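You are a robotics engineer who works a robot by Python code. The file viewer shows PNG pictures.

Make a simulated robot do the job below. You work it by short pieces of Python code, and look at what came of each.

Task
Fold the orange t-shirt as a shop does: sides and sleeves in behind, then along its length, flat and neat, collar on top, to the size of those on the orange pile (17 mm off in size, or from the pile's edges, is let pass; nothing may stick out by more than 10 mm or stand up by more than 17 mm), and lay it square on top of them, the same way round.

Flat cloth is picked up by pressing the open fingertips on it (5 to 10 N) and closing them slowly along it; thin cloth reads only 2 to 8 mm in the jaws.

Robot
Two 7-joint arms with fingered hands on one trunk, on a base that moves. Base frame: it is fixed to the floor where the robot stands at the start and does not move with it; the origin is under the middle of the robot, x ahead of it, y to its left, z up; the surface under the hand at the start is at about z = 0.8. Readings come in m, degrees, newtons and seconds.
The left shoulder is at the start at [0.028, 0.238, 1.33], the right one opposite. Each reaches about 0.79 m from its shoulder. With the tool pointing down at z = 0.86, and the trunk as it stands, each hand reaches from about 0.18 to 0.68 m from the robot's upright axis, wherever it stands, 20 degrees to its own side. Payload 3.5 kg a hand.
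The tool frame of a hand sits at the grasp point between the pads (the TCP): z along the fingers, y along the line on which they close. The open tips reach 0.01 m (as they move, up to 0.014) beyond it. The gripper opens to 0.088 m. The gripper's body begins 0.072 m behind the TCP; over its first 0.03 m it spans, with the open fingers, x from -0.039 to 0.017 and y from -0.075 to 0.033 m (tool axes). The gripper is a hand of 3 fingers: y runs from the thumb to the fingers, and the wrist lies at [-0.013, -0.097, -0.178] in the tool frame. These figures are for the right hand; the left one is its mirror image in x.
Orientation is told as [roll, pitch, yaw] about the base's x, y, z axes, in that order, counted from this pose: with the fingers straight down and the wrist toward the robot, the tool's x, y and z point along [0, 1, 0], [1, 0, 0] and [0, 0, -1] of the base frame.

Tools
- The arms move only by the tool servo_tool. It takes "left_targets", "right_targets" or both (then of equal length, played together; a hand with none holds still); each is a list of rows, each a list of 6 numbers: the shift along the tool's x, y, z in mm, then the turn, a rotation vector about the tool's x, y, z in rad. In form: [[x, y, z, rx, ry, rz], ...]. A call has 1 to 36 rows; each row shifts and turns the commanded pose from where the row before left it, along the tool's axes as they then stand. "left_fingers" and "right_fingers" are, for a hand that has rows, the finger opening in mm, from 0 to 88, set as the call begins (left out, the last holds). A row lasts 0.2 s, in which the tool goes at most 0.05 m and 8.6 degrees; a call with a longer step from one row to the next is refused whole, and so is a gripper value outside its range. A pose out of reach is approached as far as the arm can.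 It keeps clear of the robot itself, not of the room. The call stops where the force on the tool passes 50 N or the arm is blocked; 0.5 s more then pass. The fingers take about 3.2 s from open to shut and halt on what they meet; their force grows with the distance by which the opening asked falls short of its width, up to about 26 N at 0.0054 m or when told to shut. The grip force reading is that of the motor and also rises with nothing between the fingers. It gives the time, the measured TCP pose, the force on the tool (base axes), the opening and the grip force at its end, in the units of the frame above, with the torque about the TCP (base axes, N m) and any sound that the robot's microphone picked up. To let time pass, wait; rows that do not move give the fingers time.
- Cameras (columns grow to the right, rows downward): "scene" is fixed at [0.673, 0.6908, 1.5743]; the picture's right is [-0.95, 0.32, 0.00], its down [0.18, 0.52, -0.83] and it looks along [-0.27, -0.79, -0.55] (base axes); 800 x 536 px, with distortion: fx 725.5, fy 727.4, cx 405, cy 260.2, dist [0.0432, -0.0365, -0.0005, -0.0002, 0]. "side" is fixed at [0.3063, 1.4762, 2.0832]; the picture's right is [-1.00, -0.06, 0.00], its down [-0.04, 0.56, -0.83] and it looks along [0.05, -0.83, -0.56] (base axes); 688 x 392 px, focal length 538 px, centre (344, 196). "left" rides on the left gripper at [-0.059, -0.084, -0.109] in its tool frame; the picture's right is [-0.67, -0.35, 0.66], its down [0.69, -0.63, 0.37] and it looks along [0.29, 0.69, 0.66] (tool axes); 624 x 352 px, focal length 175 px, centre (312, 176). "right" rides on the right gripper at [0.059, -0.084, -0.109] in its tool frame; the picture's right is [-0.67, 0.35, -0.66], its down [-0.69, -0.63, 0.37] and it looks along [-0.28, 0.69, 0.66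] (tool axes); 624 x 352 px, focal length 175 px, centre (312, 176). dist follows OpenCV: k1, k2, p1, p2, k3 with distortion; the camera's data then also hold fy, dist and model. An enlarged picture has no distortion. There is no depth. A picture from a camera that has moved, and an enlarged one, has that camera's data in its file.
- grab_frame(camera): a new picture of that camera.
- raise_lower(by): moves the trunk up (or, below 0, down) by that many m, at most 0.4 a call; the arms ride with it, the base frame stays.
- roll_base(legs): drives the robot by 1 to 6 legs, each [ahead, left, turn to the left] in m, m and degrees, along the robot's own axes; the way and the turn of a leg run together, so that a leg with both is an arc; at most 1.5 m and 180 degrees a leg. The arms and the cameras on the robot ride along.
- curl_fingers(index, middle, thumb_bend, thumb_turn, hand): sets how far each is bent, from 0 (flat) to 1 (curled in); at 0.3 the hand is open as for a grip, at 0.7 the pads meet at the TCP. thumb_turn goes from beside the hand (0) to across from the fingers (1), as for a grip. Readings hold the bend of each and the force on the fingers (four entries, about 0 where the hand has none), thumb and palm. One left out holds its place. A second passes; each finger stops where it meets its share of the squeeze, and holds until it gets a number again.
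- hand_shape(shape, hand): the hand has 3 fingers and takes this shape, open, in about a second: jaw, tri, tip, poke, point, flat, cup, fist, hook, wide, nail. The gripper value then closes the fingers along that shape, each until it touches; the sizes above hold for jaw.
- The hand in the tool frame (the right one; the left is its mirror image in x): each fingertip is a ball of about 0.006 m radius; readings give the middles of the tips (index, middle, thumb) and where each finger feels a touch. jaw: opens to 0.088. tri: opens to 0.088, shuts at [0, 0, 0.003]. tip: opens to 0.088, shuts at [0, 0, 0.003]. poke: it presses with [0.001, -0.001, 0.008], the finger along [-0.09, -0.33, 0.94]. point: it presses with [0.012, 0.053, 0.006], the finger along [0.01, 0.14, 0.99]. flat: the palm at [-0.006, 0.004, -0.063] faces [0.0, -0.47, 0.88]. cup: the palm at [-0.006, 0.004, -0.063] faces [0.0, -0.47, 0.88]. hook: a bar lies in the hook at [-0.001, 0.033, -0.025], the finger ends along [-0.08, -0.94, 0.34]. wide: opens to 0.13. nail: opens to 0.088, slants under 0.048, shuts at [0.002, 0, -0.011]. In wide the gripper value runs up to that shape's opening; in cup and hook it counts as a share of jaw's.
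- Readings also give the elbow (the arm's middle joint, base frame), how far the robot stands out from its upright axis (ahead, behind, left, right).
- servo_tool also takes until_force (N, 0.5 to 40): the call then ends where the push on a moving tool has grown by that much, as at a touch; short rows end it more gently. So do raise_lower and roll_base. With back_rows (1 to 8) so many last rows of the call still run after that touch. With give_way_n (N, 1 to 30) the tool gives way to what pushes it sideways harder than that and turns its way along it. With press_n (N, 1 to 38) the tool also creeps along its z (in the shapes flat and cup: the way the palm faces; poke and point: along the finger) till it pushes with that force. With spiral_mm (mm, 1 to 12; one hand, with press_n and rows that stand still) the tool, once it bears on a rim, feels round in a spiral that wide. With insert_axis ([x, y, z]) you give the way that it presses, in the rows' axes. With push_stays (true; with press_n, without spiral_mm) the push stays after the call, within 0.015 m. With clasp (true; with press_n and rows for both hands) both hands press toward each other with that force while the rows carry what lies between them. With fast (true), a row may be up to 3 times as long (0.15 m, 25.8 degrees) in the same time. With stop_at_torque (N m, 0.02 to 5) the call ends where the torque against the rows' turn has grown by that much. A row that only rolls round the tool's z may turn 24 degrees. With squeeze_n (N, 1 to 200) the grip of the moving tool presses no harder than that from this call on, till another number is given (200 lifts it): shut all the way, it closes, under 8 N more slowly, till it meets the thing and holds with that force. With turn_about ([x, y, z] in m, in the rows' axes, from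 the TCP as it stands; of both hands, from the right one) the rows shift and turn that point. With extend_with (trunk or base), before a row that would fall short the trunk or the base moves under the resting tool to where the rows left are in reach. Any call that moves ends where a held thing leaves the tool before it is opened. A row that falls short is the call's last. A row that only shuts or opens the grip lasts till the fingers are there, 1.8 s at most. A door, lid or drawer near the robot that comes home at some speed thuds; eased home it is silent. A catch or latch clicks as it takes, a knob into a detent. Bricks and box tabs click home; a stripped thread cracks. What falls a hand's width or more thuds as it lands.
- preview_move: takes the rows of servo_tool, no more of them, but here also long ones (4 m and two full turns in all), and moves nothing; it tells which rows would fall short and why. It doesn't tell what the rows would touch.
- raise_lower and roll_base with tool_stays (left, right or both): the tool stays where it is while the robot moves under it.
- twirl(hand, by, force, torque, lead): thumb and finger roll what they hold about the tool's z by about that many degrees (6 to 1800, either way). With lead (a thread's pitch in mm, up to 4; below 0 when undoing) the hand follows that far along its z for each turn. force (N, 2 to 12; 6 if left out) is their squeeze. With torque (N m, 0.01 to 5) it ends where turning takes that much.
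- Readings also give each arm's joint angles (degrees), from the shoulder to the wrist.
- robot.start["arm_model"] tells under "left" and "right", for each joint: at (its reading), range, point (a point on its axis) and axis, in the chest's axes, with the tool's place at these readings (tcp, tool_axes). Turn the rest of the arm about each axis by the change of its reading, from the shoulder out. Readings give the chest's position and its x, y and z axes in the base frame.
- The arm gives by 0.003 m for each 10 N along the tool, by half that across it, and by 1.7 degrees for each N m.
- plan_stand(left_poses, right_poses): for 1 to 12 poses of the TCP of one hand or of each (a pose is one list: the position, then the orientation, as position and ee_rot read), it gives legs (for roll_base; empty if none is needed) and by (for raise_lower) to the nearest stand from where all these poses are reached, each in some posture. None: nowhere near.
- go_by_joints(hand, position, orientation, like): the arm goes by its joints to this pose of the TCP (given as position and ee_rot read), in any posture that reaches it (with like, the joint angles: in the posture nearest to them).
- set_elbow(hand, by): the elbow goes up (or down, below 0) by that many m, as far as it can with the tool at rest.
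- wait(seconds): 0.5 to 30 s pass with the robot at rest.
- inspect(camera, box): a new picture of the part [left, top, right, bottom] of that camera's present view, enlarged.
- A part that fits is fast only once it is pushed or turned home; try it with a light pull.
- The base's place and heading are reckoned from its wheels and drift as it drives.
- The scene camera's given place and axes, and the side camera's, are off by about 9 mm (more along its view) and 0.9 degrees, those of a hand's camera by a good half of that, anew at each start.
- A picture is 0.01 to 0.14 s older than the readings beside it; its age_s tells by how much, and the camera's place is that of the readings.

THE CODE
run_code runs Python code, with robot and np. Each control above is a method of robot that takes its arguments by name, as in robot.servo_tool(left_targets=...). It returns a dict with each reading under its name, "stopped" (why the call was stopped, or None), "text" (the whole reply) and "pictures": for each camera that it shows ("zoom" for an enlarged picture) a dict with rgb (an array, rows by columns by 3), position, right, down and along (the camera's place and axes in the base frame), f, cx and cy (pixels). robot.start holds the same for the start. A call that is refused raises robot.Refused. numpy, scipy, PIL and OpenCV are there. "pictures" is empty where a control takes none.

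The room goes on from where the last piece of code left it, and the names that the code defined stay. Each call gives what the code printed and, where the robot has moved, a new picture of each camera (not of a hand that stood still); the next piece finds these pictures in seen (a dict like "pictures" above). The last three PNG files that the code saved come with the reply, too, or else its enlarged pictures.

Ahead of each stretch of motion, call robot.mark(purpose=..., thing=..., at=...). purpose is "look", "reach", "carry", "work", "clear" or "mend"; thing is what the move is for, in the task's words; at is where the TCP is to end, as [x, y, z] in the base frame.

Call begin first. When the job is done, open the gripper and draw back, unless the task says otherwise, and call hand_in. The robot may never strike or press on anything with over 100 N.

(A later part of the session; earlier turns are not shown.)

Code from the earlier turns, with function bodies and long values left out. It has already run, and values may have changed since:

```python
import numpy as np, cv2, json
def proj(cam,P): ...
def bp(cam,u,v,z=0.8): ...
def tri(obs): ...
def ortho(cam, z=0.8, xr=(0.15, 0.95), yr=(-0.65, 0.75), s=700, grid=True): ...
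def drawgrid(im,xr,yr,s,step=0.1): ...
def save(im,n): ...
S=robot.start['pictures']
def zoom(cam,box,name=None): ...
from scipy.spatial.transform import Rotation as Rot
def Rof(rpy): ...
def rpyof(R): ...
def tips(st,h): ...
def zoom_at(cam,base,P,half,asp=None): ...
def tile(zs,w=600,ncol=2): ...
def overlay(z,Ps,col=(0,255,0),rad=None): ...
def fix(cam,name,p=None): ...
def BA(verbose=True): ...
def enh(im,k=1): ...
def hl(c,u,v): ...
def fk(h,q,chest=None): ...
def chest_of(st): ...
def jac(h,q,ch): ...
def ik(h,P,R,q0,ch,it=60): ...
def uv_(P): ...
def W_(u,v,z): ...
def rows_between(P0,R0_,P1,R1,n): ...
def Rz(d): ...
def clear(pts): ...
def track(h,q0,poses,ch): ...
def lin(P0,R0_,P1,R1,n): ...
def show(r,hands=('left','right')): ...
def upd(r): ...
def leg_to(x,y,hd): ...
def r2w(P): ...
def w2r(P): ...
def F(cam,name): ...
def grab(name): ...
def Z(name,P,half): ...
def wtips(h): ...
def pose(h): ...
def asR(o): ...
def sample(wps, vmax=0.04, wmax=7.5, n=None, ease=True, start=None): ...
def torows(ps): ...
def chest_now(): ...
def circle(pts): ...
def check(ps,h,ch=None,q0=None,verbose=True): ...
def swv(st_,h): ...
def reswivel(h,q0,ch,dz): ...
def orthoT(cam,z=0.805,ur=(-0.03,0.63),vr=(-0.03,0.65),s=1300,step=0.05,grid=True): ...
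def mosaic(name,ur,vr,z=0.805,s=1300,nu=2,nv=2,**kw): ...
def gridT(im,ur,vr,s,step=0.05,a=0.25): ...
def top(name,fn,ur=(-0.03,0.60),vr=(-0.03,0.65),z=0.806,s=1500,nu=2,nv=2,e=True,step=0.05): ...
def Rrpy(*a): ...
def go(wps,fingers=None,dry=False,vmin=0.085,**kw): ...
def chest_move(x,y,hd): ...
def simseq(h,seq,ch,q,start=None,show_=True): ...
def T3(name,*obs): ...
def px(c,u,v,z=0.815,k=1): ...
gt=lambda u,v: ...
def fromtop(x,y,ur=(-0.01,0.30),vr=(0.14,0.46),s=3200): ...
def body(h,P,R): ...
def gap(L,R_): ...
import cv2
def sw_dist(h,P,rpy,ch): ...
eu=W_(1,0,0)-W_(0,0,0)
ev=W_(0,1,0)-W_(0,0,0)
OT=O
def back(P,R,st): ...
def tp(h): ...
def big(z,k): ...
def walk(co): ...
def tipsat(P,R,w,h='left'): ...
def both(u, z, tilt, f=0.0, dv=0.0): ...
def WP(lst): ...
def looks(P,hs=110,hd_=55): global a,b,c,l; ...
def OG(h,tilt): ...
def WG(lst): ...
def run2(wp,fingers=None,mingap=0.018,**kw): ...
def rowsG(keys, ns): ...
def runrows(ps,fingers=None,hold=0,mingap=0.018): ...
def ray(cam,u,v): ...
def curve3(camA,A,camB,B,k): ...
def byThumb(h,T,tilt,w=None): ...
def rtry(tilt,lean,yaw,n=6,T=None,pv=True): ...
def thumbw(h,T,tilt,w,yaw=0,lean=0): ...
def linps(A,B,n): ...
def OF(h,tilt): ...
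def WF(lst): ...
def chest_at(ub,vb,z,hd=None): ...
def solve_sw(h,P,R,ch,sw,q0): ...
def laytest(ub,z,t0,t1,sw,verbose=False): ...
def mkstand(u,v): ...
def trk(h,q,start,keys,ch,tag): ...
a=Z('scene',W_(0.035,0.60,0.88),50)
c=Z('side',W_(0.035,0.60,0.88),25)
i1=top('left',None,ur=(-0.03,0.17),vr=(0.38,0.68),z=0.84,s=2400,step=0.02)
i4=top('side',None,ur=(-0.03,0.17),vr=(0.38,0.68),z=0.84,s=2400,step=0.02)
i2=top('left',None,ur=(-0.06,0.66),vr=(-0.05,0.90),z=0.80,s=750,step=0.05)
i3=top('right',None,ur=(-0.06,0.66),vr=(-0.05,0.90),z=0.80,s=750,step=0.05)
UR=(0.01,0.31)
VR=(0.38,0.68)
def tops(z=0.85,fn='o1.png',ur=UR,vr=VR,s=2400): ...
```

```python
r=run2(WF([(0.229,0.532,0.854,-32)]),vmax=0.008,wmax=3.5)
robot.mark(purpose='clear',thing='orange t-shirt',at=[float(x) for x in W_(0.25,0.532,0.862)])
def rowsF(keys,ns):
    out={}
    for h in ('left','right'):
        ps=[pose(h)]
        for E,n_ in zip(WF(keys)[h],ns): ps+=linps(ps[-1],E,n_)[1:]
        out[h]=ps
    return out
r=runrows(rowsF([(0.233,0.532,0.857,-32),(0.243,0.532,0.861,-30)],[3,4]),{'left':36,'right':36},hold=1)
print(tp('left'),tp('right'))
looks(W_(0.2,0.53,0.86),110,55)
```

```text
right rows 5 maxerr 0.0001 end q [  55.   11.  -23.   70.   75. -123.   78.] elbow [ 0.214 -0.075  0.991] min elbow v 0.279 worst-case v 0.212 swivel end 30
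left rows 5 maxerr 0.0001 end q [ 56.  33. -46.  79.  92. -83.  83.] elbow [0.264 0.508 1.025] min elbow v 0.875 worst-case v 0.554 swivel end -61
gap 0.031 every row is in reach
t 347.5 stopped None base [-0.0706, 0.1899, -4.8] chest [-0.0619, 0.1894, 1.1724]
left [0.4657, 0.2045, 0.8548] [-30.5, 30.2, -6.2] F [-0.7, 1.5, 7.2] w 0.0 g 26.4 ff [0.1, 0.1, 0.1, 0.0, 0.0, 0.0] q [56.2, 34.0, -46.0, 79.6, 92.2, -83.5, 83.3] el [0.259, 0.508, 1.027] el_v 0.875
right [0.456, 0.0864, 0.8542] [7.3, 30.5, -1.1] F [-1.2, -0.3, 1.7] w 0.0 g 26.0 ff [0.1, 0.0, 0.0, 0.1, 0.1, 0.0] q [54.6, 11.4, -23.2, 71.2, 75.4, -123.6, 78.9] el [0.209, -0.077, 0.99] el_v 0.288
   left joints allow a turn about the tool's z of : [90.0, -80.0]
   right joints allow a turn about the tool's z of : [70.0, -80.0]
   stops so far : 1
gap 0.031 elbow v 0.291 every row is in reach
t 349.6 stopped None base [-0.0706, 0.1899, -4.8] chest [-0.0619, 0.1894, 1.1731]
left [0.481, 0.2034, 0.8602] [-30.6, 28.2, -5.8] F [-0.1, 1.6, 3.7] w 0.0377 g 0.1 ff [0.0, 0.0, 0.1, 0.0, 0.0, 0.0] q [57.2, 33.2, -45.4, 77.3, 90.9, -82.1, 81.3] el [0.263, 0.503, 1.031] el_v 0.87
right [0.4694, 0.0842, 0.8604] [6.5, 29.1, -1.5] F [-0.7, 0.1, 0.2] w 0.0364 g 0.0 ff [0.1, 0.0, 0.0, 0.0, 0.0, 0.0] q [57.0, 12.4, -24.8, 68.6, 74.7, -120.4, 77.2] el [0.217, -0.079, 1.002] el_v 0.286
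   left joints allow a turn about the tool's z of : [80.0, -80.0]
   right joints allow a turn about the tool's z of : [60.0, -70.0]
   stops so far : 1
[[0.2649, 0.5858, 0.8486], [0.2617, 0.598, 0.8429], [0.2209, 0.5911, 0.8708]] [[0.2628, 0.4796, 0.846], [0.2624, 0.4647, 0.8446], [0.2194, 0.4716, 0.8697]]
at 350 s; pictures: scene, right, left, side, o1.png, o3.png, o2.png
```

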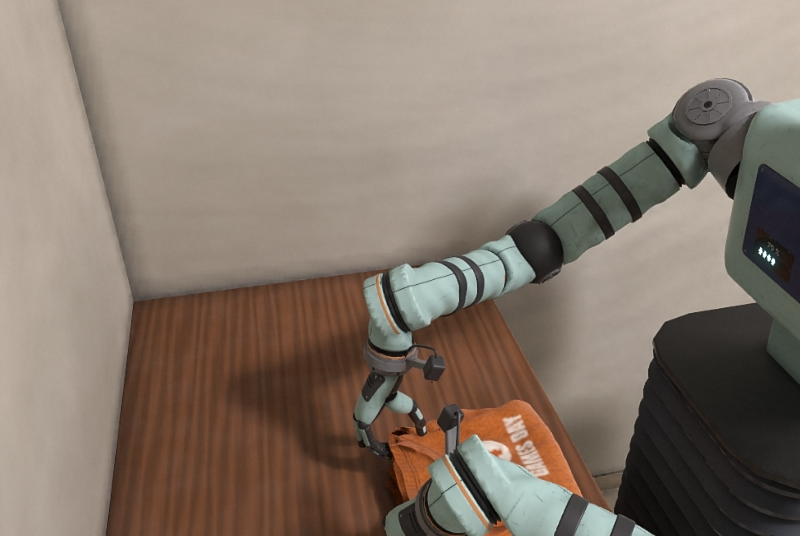

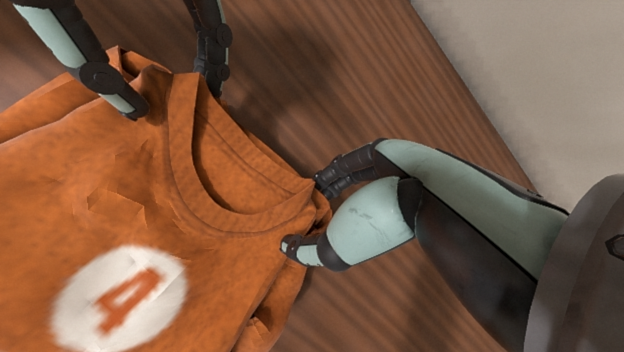

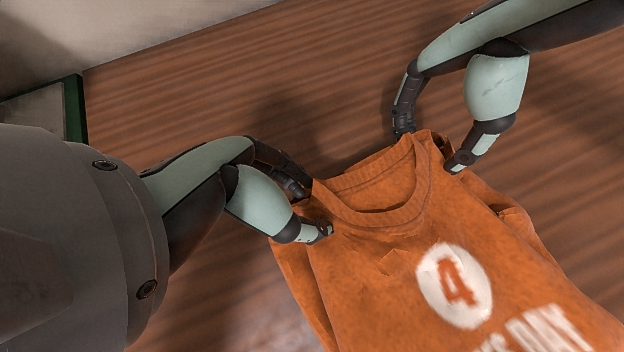

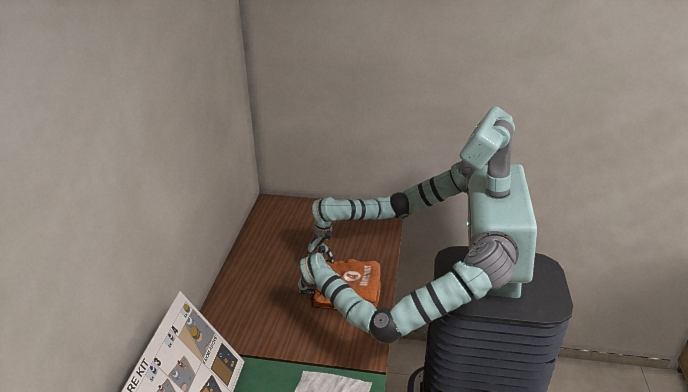

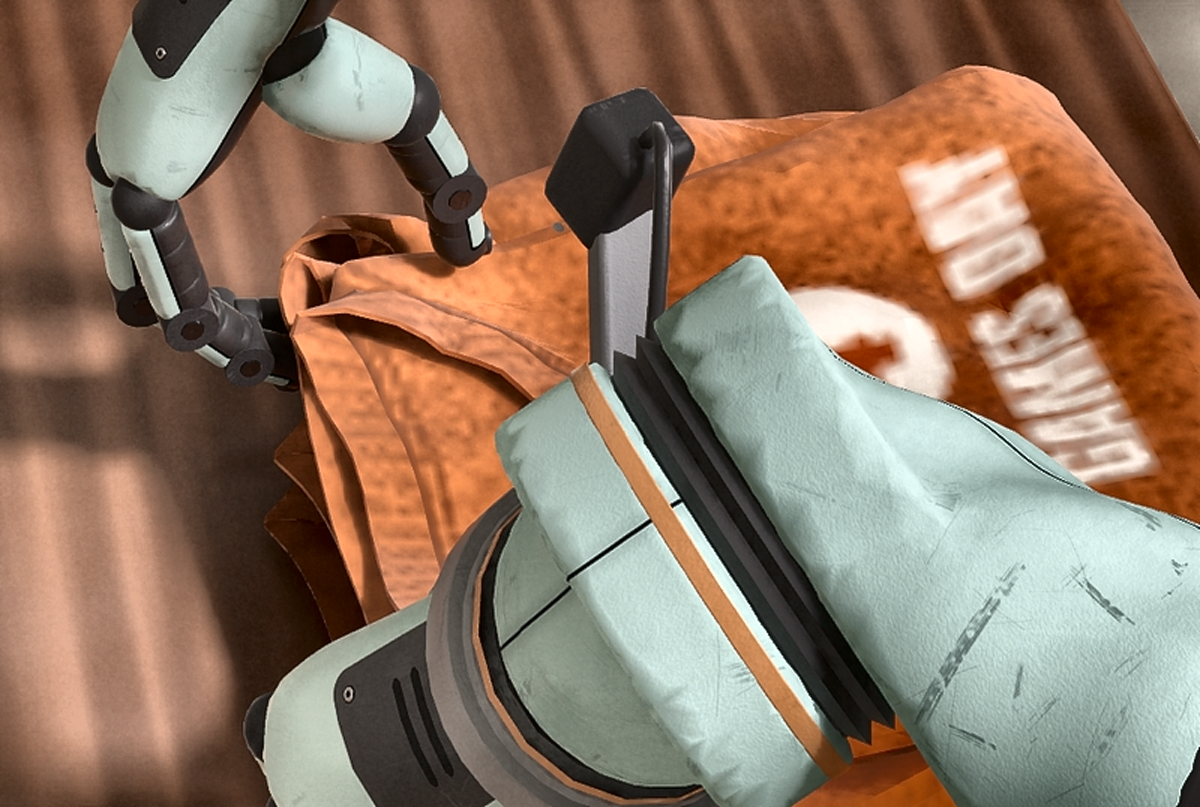

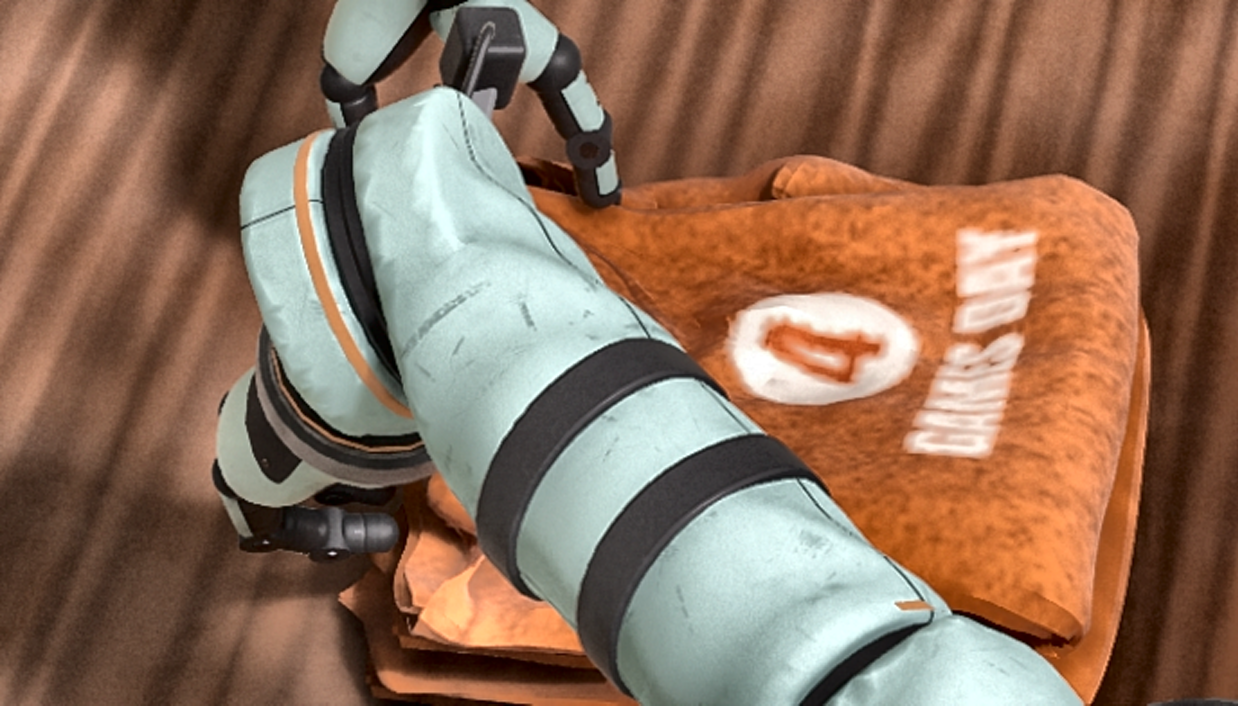

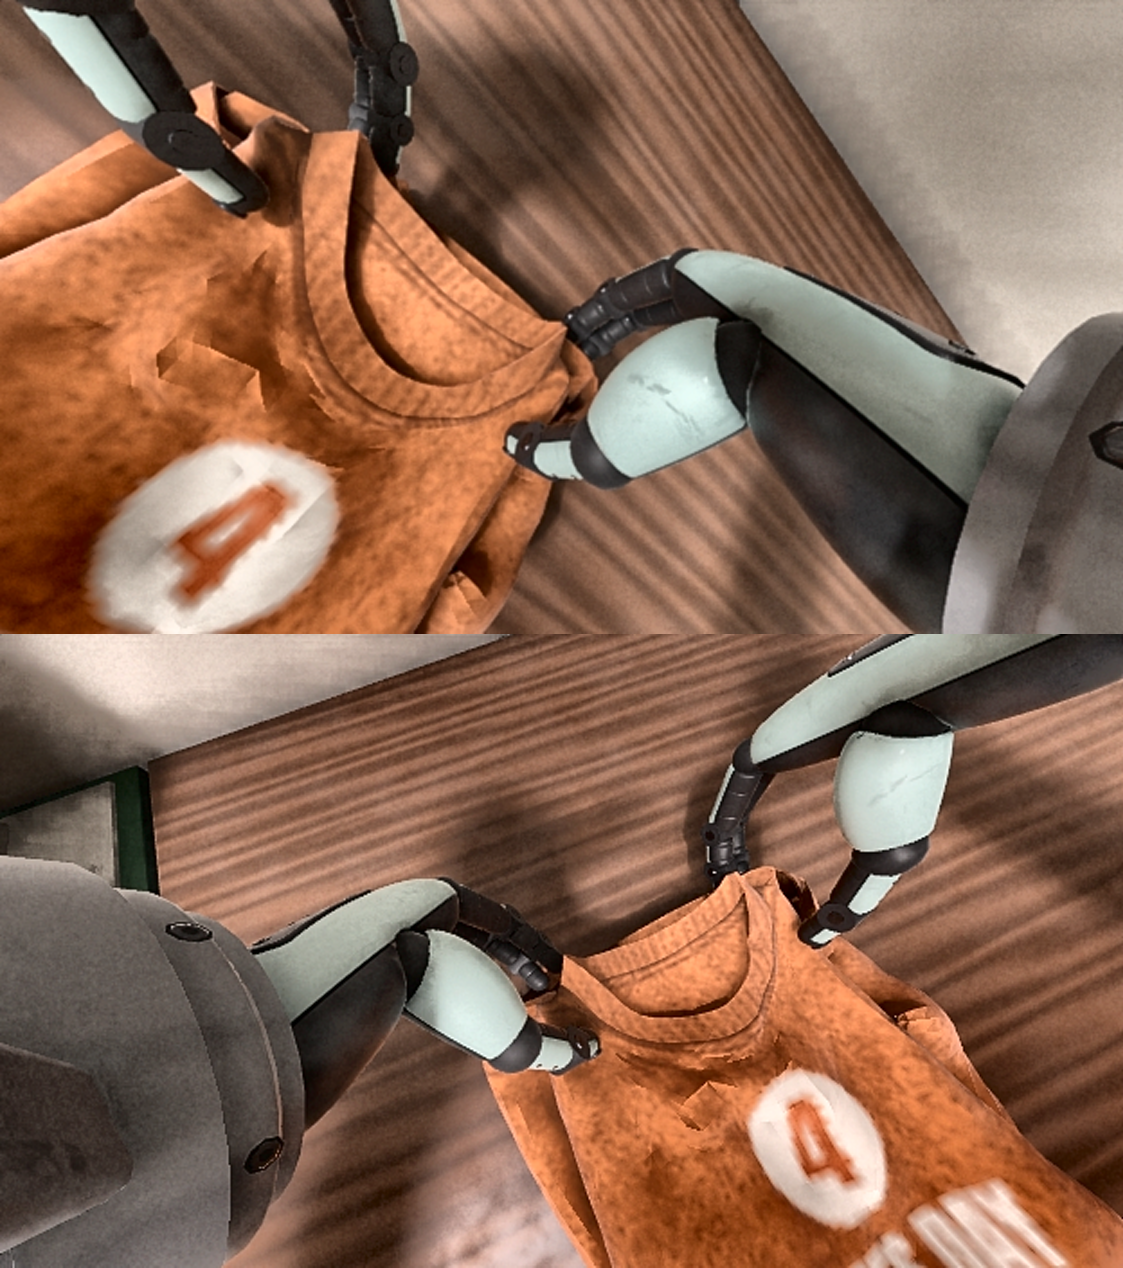

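```python
def OS(h,tilt,lean,yaw=0):
    # lean > 0: the fingers point in toward the shirt; yaw > 0: turned inward
    sg=-1 if h=='left' else 1
    return Rot.from_rotvec(eu*np.radians(sg*lean)).as_matrix()@OT(sg*yaw,tilt)
for h in ('left','right'):
    R=OS(h,-15,18); print(h,np.round([R[:,2]@eu,R[:,2]@ev,R[2,2]],2))
wp=WF([(0.258,0.532,0.868,-22),(0.258,0.532,0.91,-18)])
wp['left'].append((W_(0.17,0.665,0.955),OS('left',-15,18))); wp['right'].append((W_(0.17,0.398,0.955),OS('right',-15,18)))
robot.mark(purpose='reach',thing='orange t-shirt, side edges of the hem half',at=[float(x) for x in W_(0.17,0.532,0.85)])
r=run2(wp,fingers={'left':45,'right':45},vmax=0.022,wmax=6)
tops(0.85)
```

```text
left [-0.26 -0.3  -0.92]
right [-0.26  0.3  -0.92]
right rows 11 maxerr 0.0000 end q [  40.   27.  -13.  114.   91. -131.   93.] elbow [ 0.15  -0.175  0.962] min elbow v 0.185 worst-case v 0.082 swivel end 33
left rows 11 maxerr 0.0002 end q [ 55.  56. -43. 114.  91. -92.  92.] elbow [0.238 0.607 1.083] min elbow v 0.871 worst-case v 0.523 swivel end -71
gap 0.031 every row is in reach
t 352.4 stopped None base [-0.0706, 0.1899, -4.8] chest [-0.0624, 0.1894, 1.1731]
left [0.4137, 0.2825, 0.9548] [-18.5, 13.9, -9.9] F [0.3, 0.0, 2.8] w 0.0437 g 0.0 ff [0.0, 0.1, 0.0, 0.0, 0.0, 0.0] q [55.4, 56.4, -43.4, 114.9, 90.8, -90.9, 92.3] el [0.232, 0.607, 1.087] el_v 0.971
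right [0.3901, 0.0162, 0.9546] [18.4, 14.2, -0.3] F [-0.6, 0.1, -1.1] w 0.0434 g 0.1 ff [0.1, 0.1, 0.0, 0.1, 0.0, 0.0] q [39.9, 29.2, -14.1, 114.2, 91.3, -129.6, 93.8] el [0.146, -0.184, 0.967] el_v 0.176
   left joints allow a turn about the tool's z of : [120.0, -100.0]
   right joints allow a turn about the tool's z of : [100.0, -120.0]
   stops so far : 1
at 352 s; pictures: scene, right, left, side, o1.png
```

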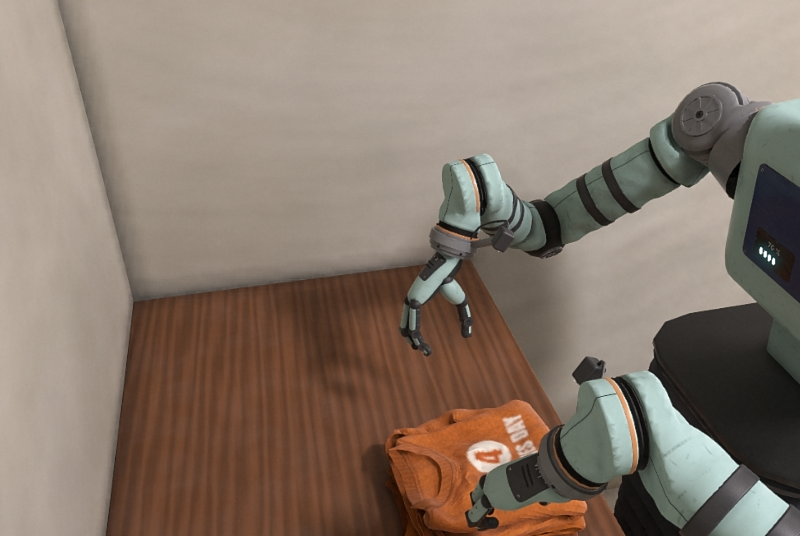

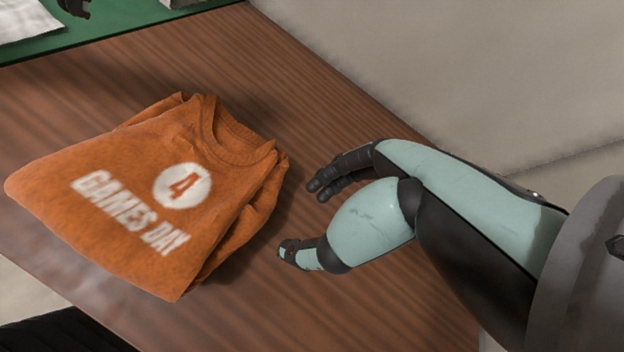

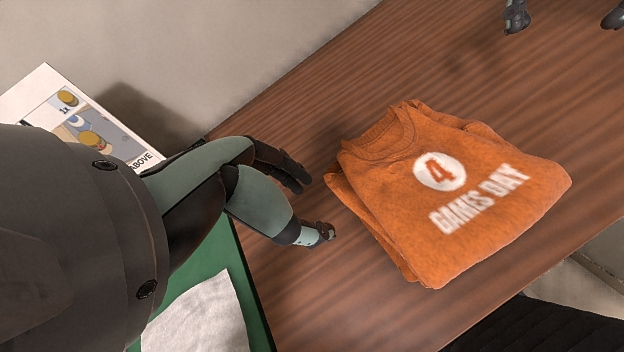

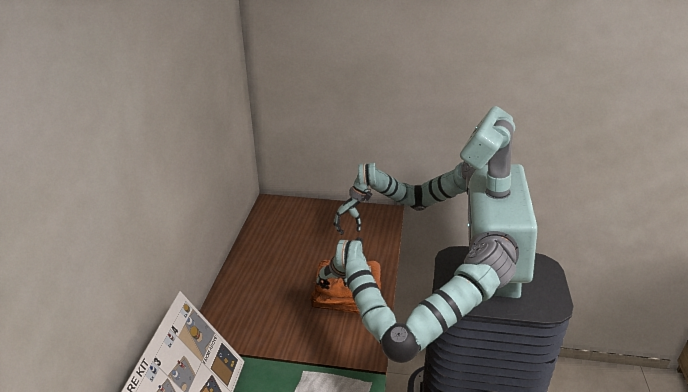

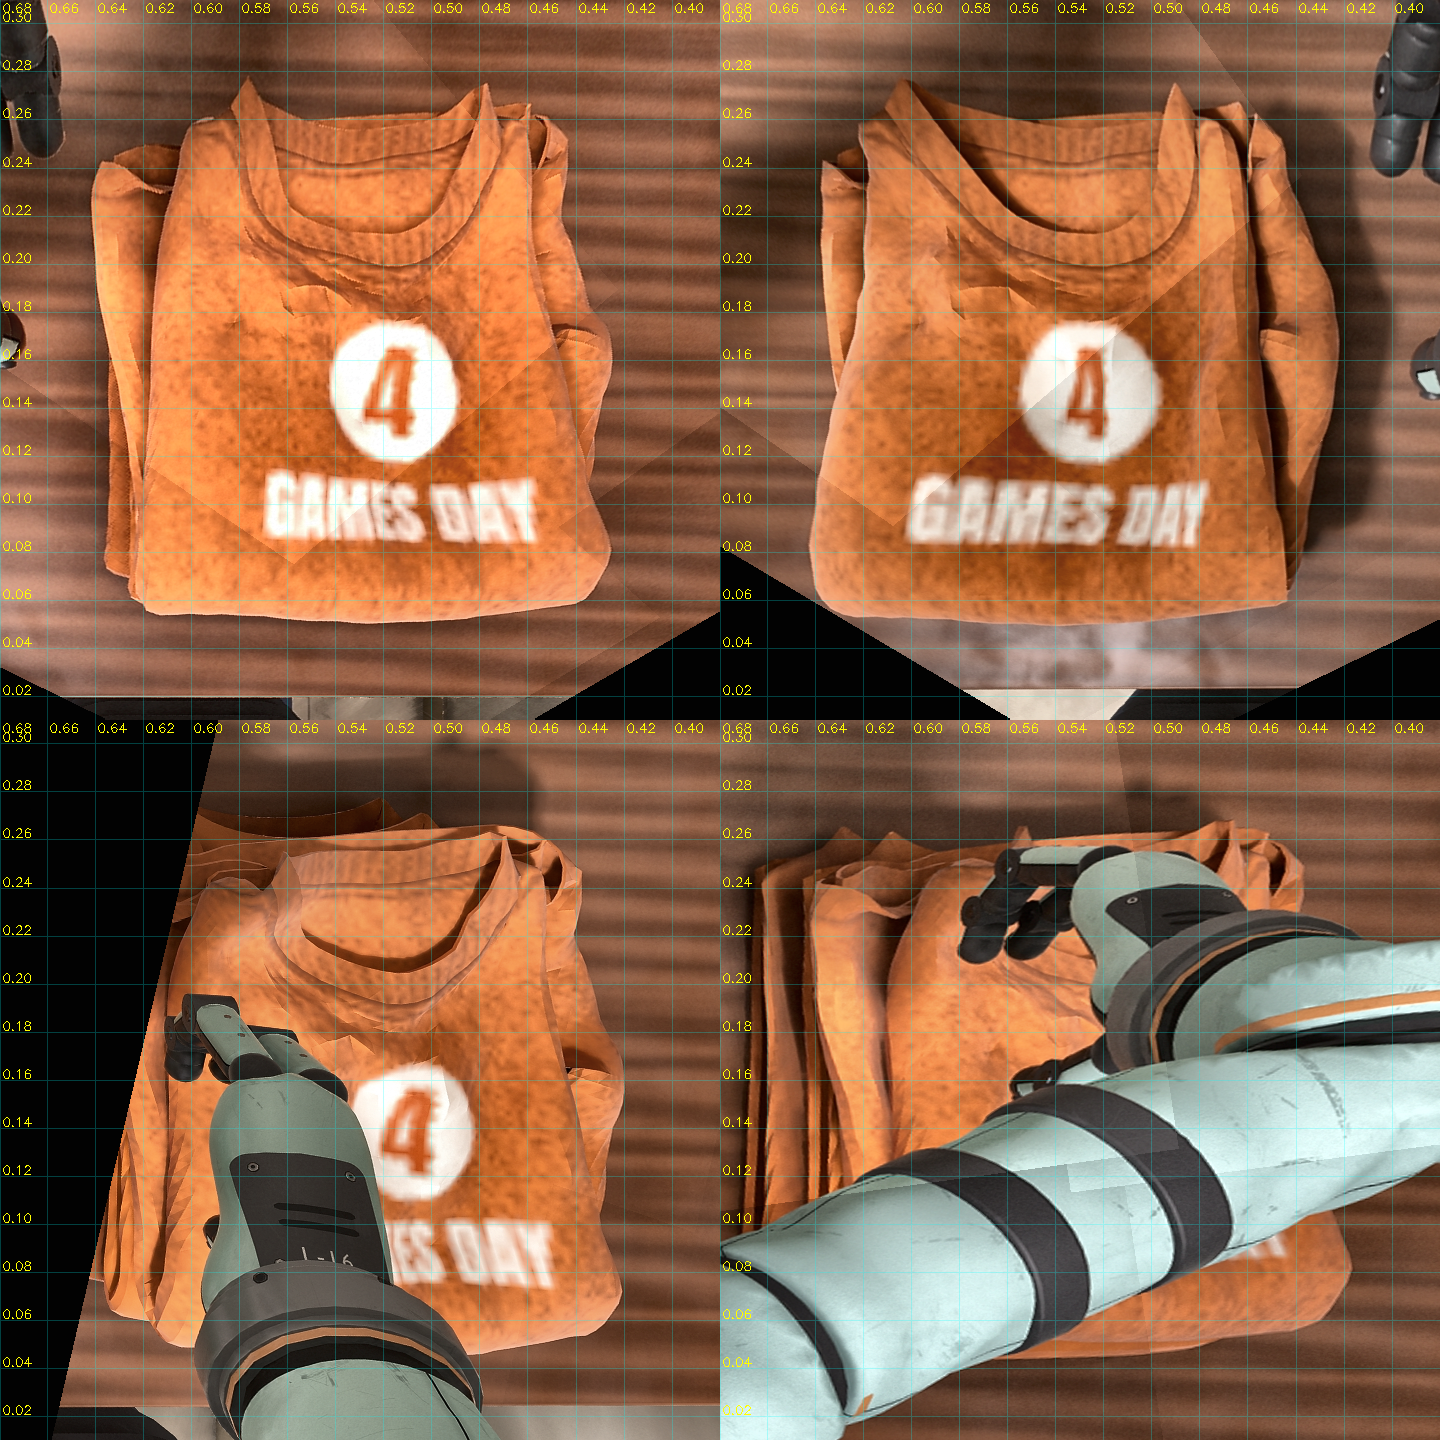

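```python
tops(0.85)
```

```text
at 352 s; pictures: o1.png
```

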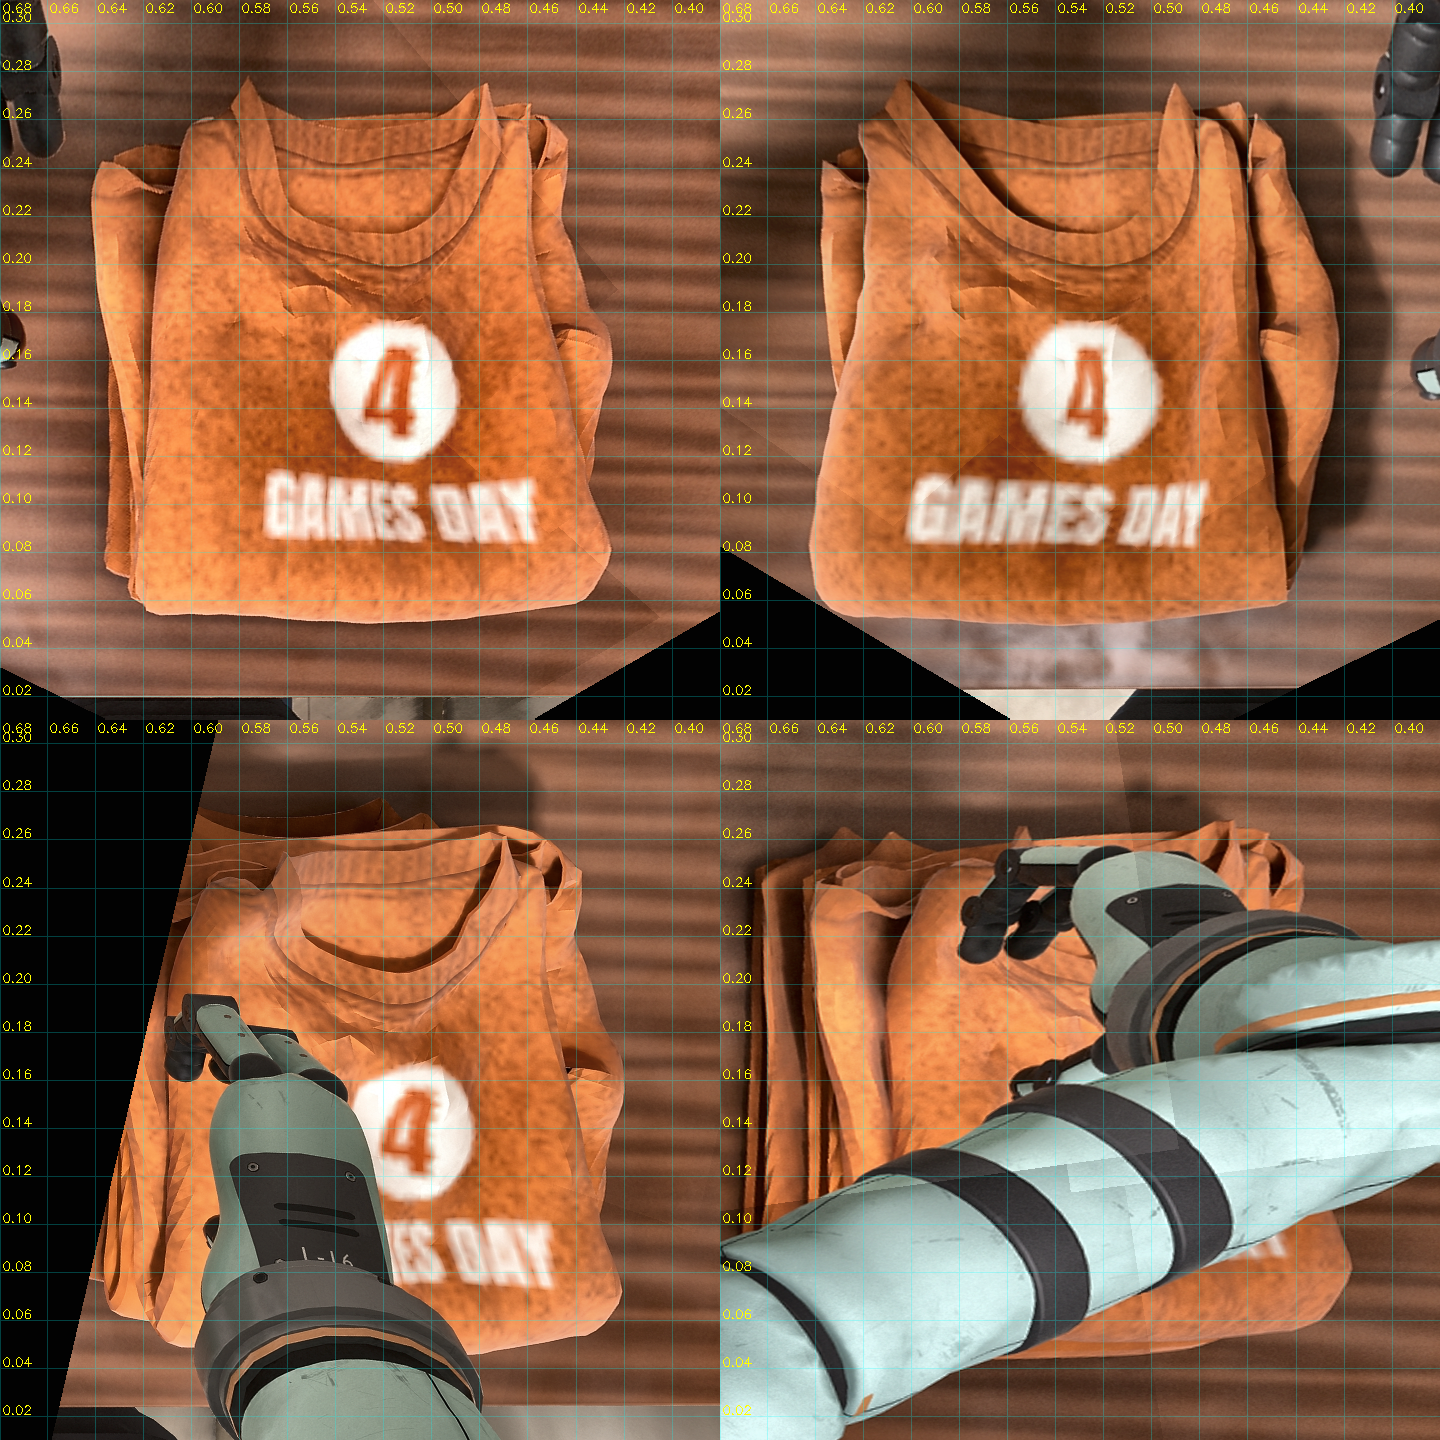

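```python
def tiles(name,ur,vr,z=0.86,nu=2,nv=2,pad=12):
    base=F(S[name],name) if name in('scene','side') else grab(name); H,W=base['rgb'].shape[:2]; out=[]
    for i in range(nu):
        for j in range(nv):
            u0,u1=np.linspace(*ur,nu+1)[i:i+2]; v0,v1=np.linspace(*vr,nv+1)[j:j+2]
            uv,_=proj(base,np.array([W_(a_,b_,z_) for a_ in (u0,u1) for b_ in (v0,v1) for z_ in (z-0.03,z+0.03)]))
            l_,t=np.maximum(uv.min(0)-2,0); r_,b_=np.minimum(uv.max(0)+3,[W,H])
            if r_-l_<8 or b_-t<8: continue
            out.append(F(zoom(name,[l_,t,r_,b_]),name))
    return out
def mos(ts,z,ur,vr,s):
    out=None
    for zc in ts:
        im=orthoT(zc,z,ur,vr,s,grid=False); m=orthoT(dict(zc,rgb=np.full_like(zc['rgb'],255)),z,ur,vr,s,grid=False)[...,0]==255
        m=cv2.erode(m.astype('u1'),np.ones((3,3)))>0
        if out is None: out=np.zeros_like(im)
        out[m]=im[m]
    return out
def hmap(n1='left',n2='right',ur=(0.03,0.29),vr=(0.41,0.66),s=1500,zs=np.arange(0.825,0.905,0.002),sig=9):
    t1=tiles(n1,ur,vr); t2=tiles(n2,ur,vr); C=[]
    def hp(im):
        g=im.astype('f4').mean(2); g=np.log(g+10); g=cv2.GaussianBlur(g,(0,0),1.0)-cv2.GaussianBlur(g,(0,0),5); 
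        return g/np.sqrt(cv2.GaussianBlur(g*g,(0,0),5)+1e-5)
    for z in zs:
        a_=hp(mos(t1,z,ur,vr,s)); b_=hp(mos(t2,z,ur,vr,s))
        C.append(cv2.GaussianBlur(a_*b_,(0,0),sig)/np.sqrt(cv2.GaussianBlur(a_*a_,(0,0),sig)*cv2.GaussianBlur(b_*b_,(0,0),sig)+1e-6))
    C=np.array(C); return zs[C.argmax(0)],C.max(0),ur,vr,s
Hm,Cm,ur_,vr_,s_=hmap()
def printH(Hm,Cm,ur_,vr_,s_,th=0.3):
    vs=np.arange(0.64,0.415,-0.015)
    print('  u \\ v',' '.join('%5.3f'%v_ for v_ in vs))
    for u_ in np.arange(0.27,0.04,-0.015):
        row=[]
        for v_ in vs:
            y=int((ur_[1]-u_)*s_); x=int((vr_[1]-v_)*s_)
            row.append('%5d'%round((Hm[y,x]-0.8)*1000) if Cm[y,x]>th else '    .')
        print('  %.3f'%u_,' '.join(row))
printH(Hm,Cm,ur_,vr_,s_)
```

```text
  u \ v 0.640 0.625 0.610 0.595 0.580 0.565 0.550 0.535 0.520 0.505 0.490 0.475 0.460 0.445 0.430 0.415
  0.270     .     .     .     .     .     .    35    35    35    43     .     .    37     .    39     .
  0.255     .     .     .     .    53    59    55    47    49    49    63     .     .    35     .    25
  0.240    25    53     .    73    43     .    49    47    49    49    61    61    55    51     .     .
  0.225    45    55    59    59    59    53    51    47    49    57    55    55    51     .    39    25
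  0.210    47     .    57    59    57    55    55    57    57    55    51    51    51     .    39    27
  0.195    47    55    55    63    65    69    59    59    55    51    49     .    51    51    39     .
  0.180    49    57    57    65    65    69    65    63    57    59    51    53    69    51     .     .
  0.165    49    67    31    67    67    67    61    61    61    59    55    63    59    59    47    47
  0.150     .    51     .    73    69    67    61    57    59    59    57    91    59    59    47     .
  0.135     .    55     .    75    73    69    63    57    59    59    57   105    77    59    45     .
  0.120    39     .    97    77    75    71    63    63    61    59    59    69    69    67    49    93
  0.105     .    63     .    79    77    73    59    65    61    59    61    69    71    65    49     .
  0.090    31    43    25    79    79    75    71    65    65    65    69    71    73    25    25   105
  0.075    73    65     .    79    79    77    75    75    73    73    73    73    73     .     .     .
  0.060    51    65    63    65    69    71    75    75     .     .     .    53    53    43     .     .
  0.045     .     .     .     .     .     .     .    99    97    91   105    29    29    25    25     .
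at 352 s; pictures: 1337_zoom.png, 1338_zoom.png, 1339_zoom.png
```

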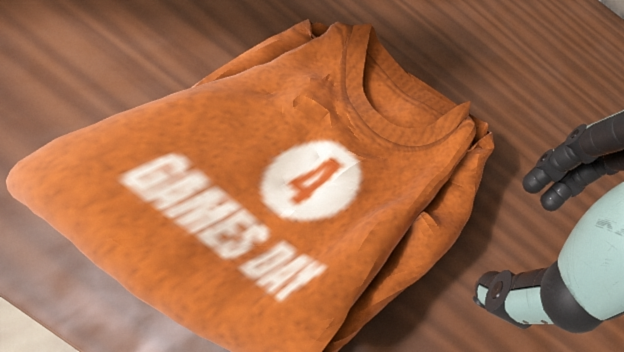

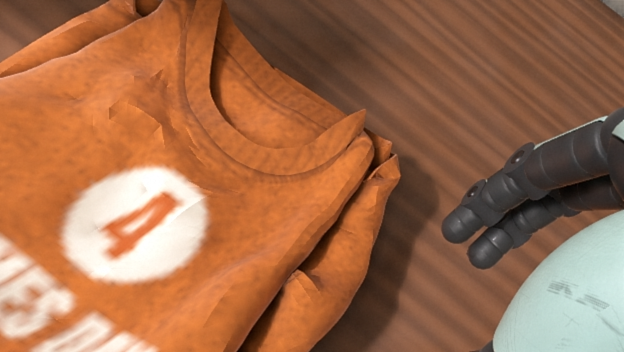

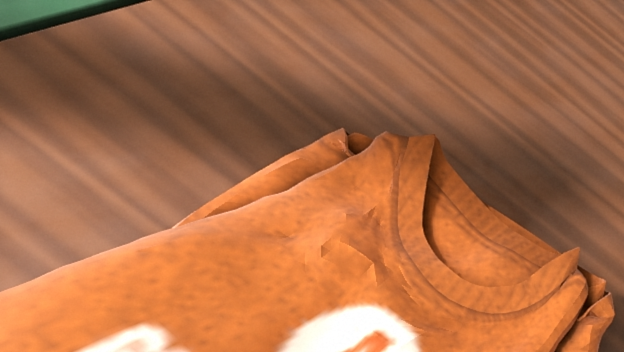

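```python
a=Z('left',W_(0.17,0.62,0.84),90); b=Z('right',W_(0.17,0.44,0.84),90)
save(np.vstack([big(a,2),big(b,2)]),'o1.png')
c=Z('side',W_(0.16,0.58,0.84),40); save(big(c,2),'o2.png')
d=Z('scene',W_(0.16,0.53,0.84),85); save(big(d,1.8),'o3.png')
print(tp('left'),tp('right'))
print(uv_(a['position']),a['position'][2],uv_(b['position']),b['position'][2])
```

```text
[[0.1976, 0.6565, 0.9467], [0.1963, 0.6694, 0.9428], [0.1425, 0.6665, 0.9596]] [[0.1962, 0.4051, 0.9467], [0.1949, 0.3927, 0.9425], [0.1414, 0.3959, 0.9589]]
[0.111 0.65 ] 1.0943178939045264 [0.127 0.414] 1.0823722876804223
at 352 s; pictures: o1.png, o2.png, o3.png
```

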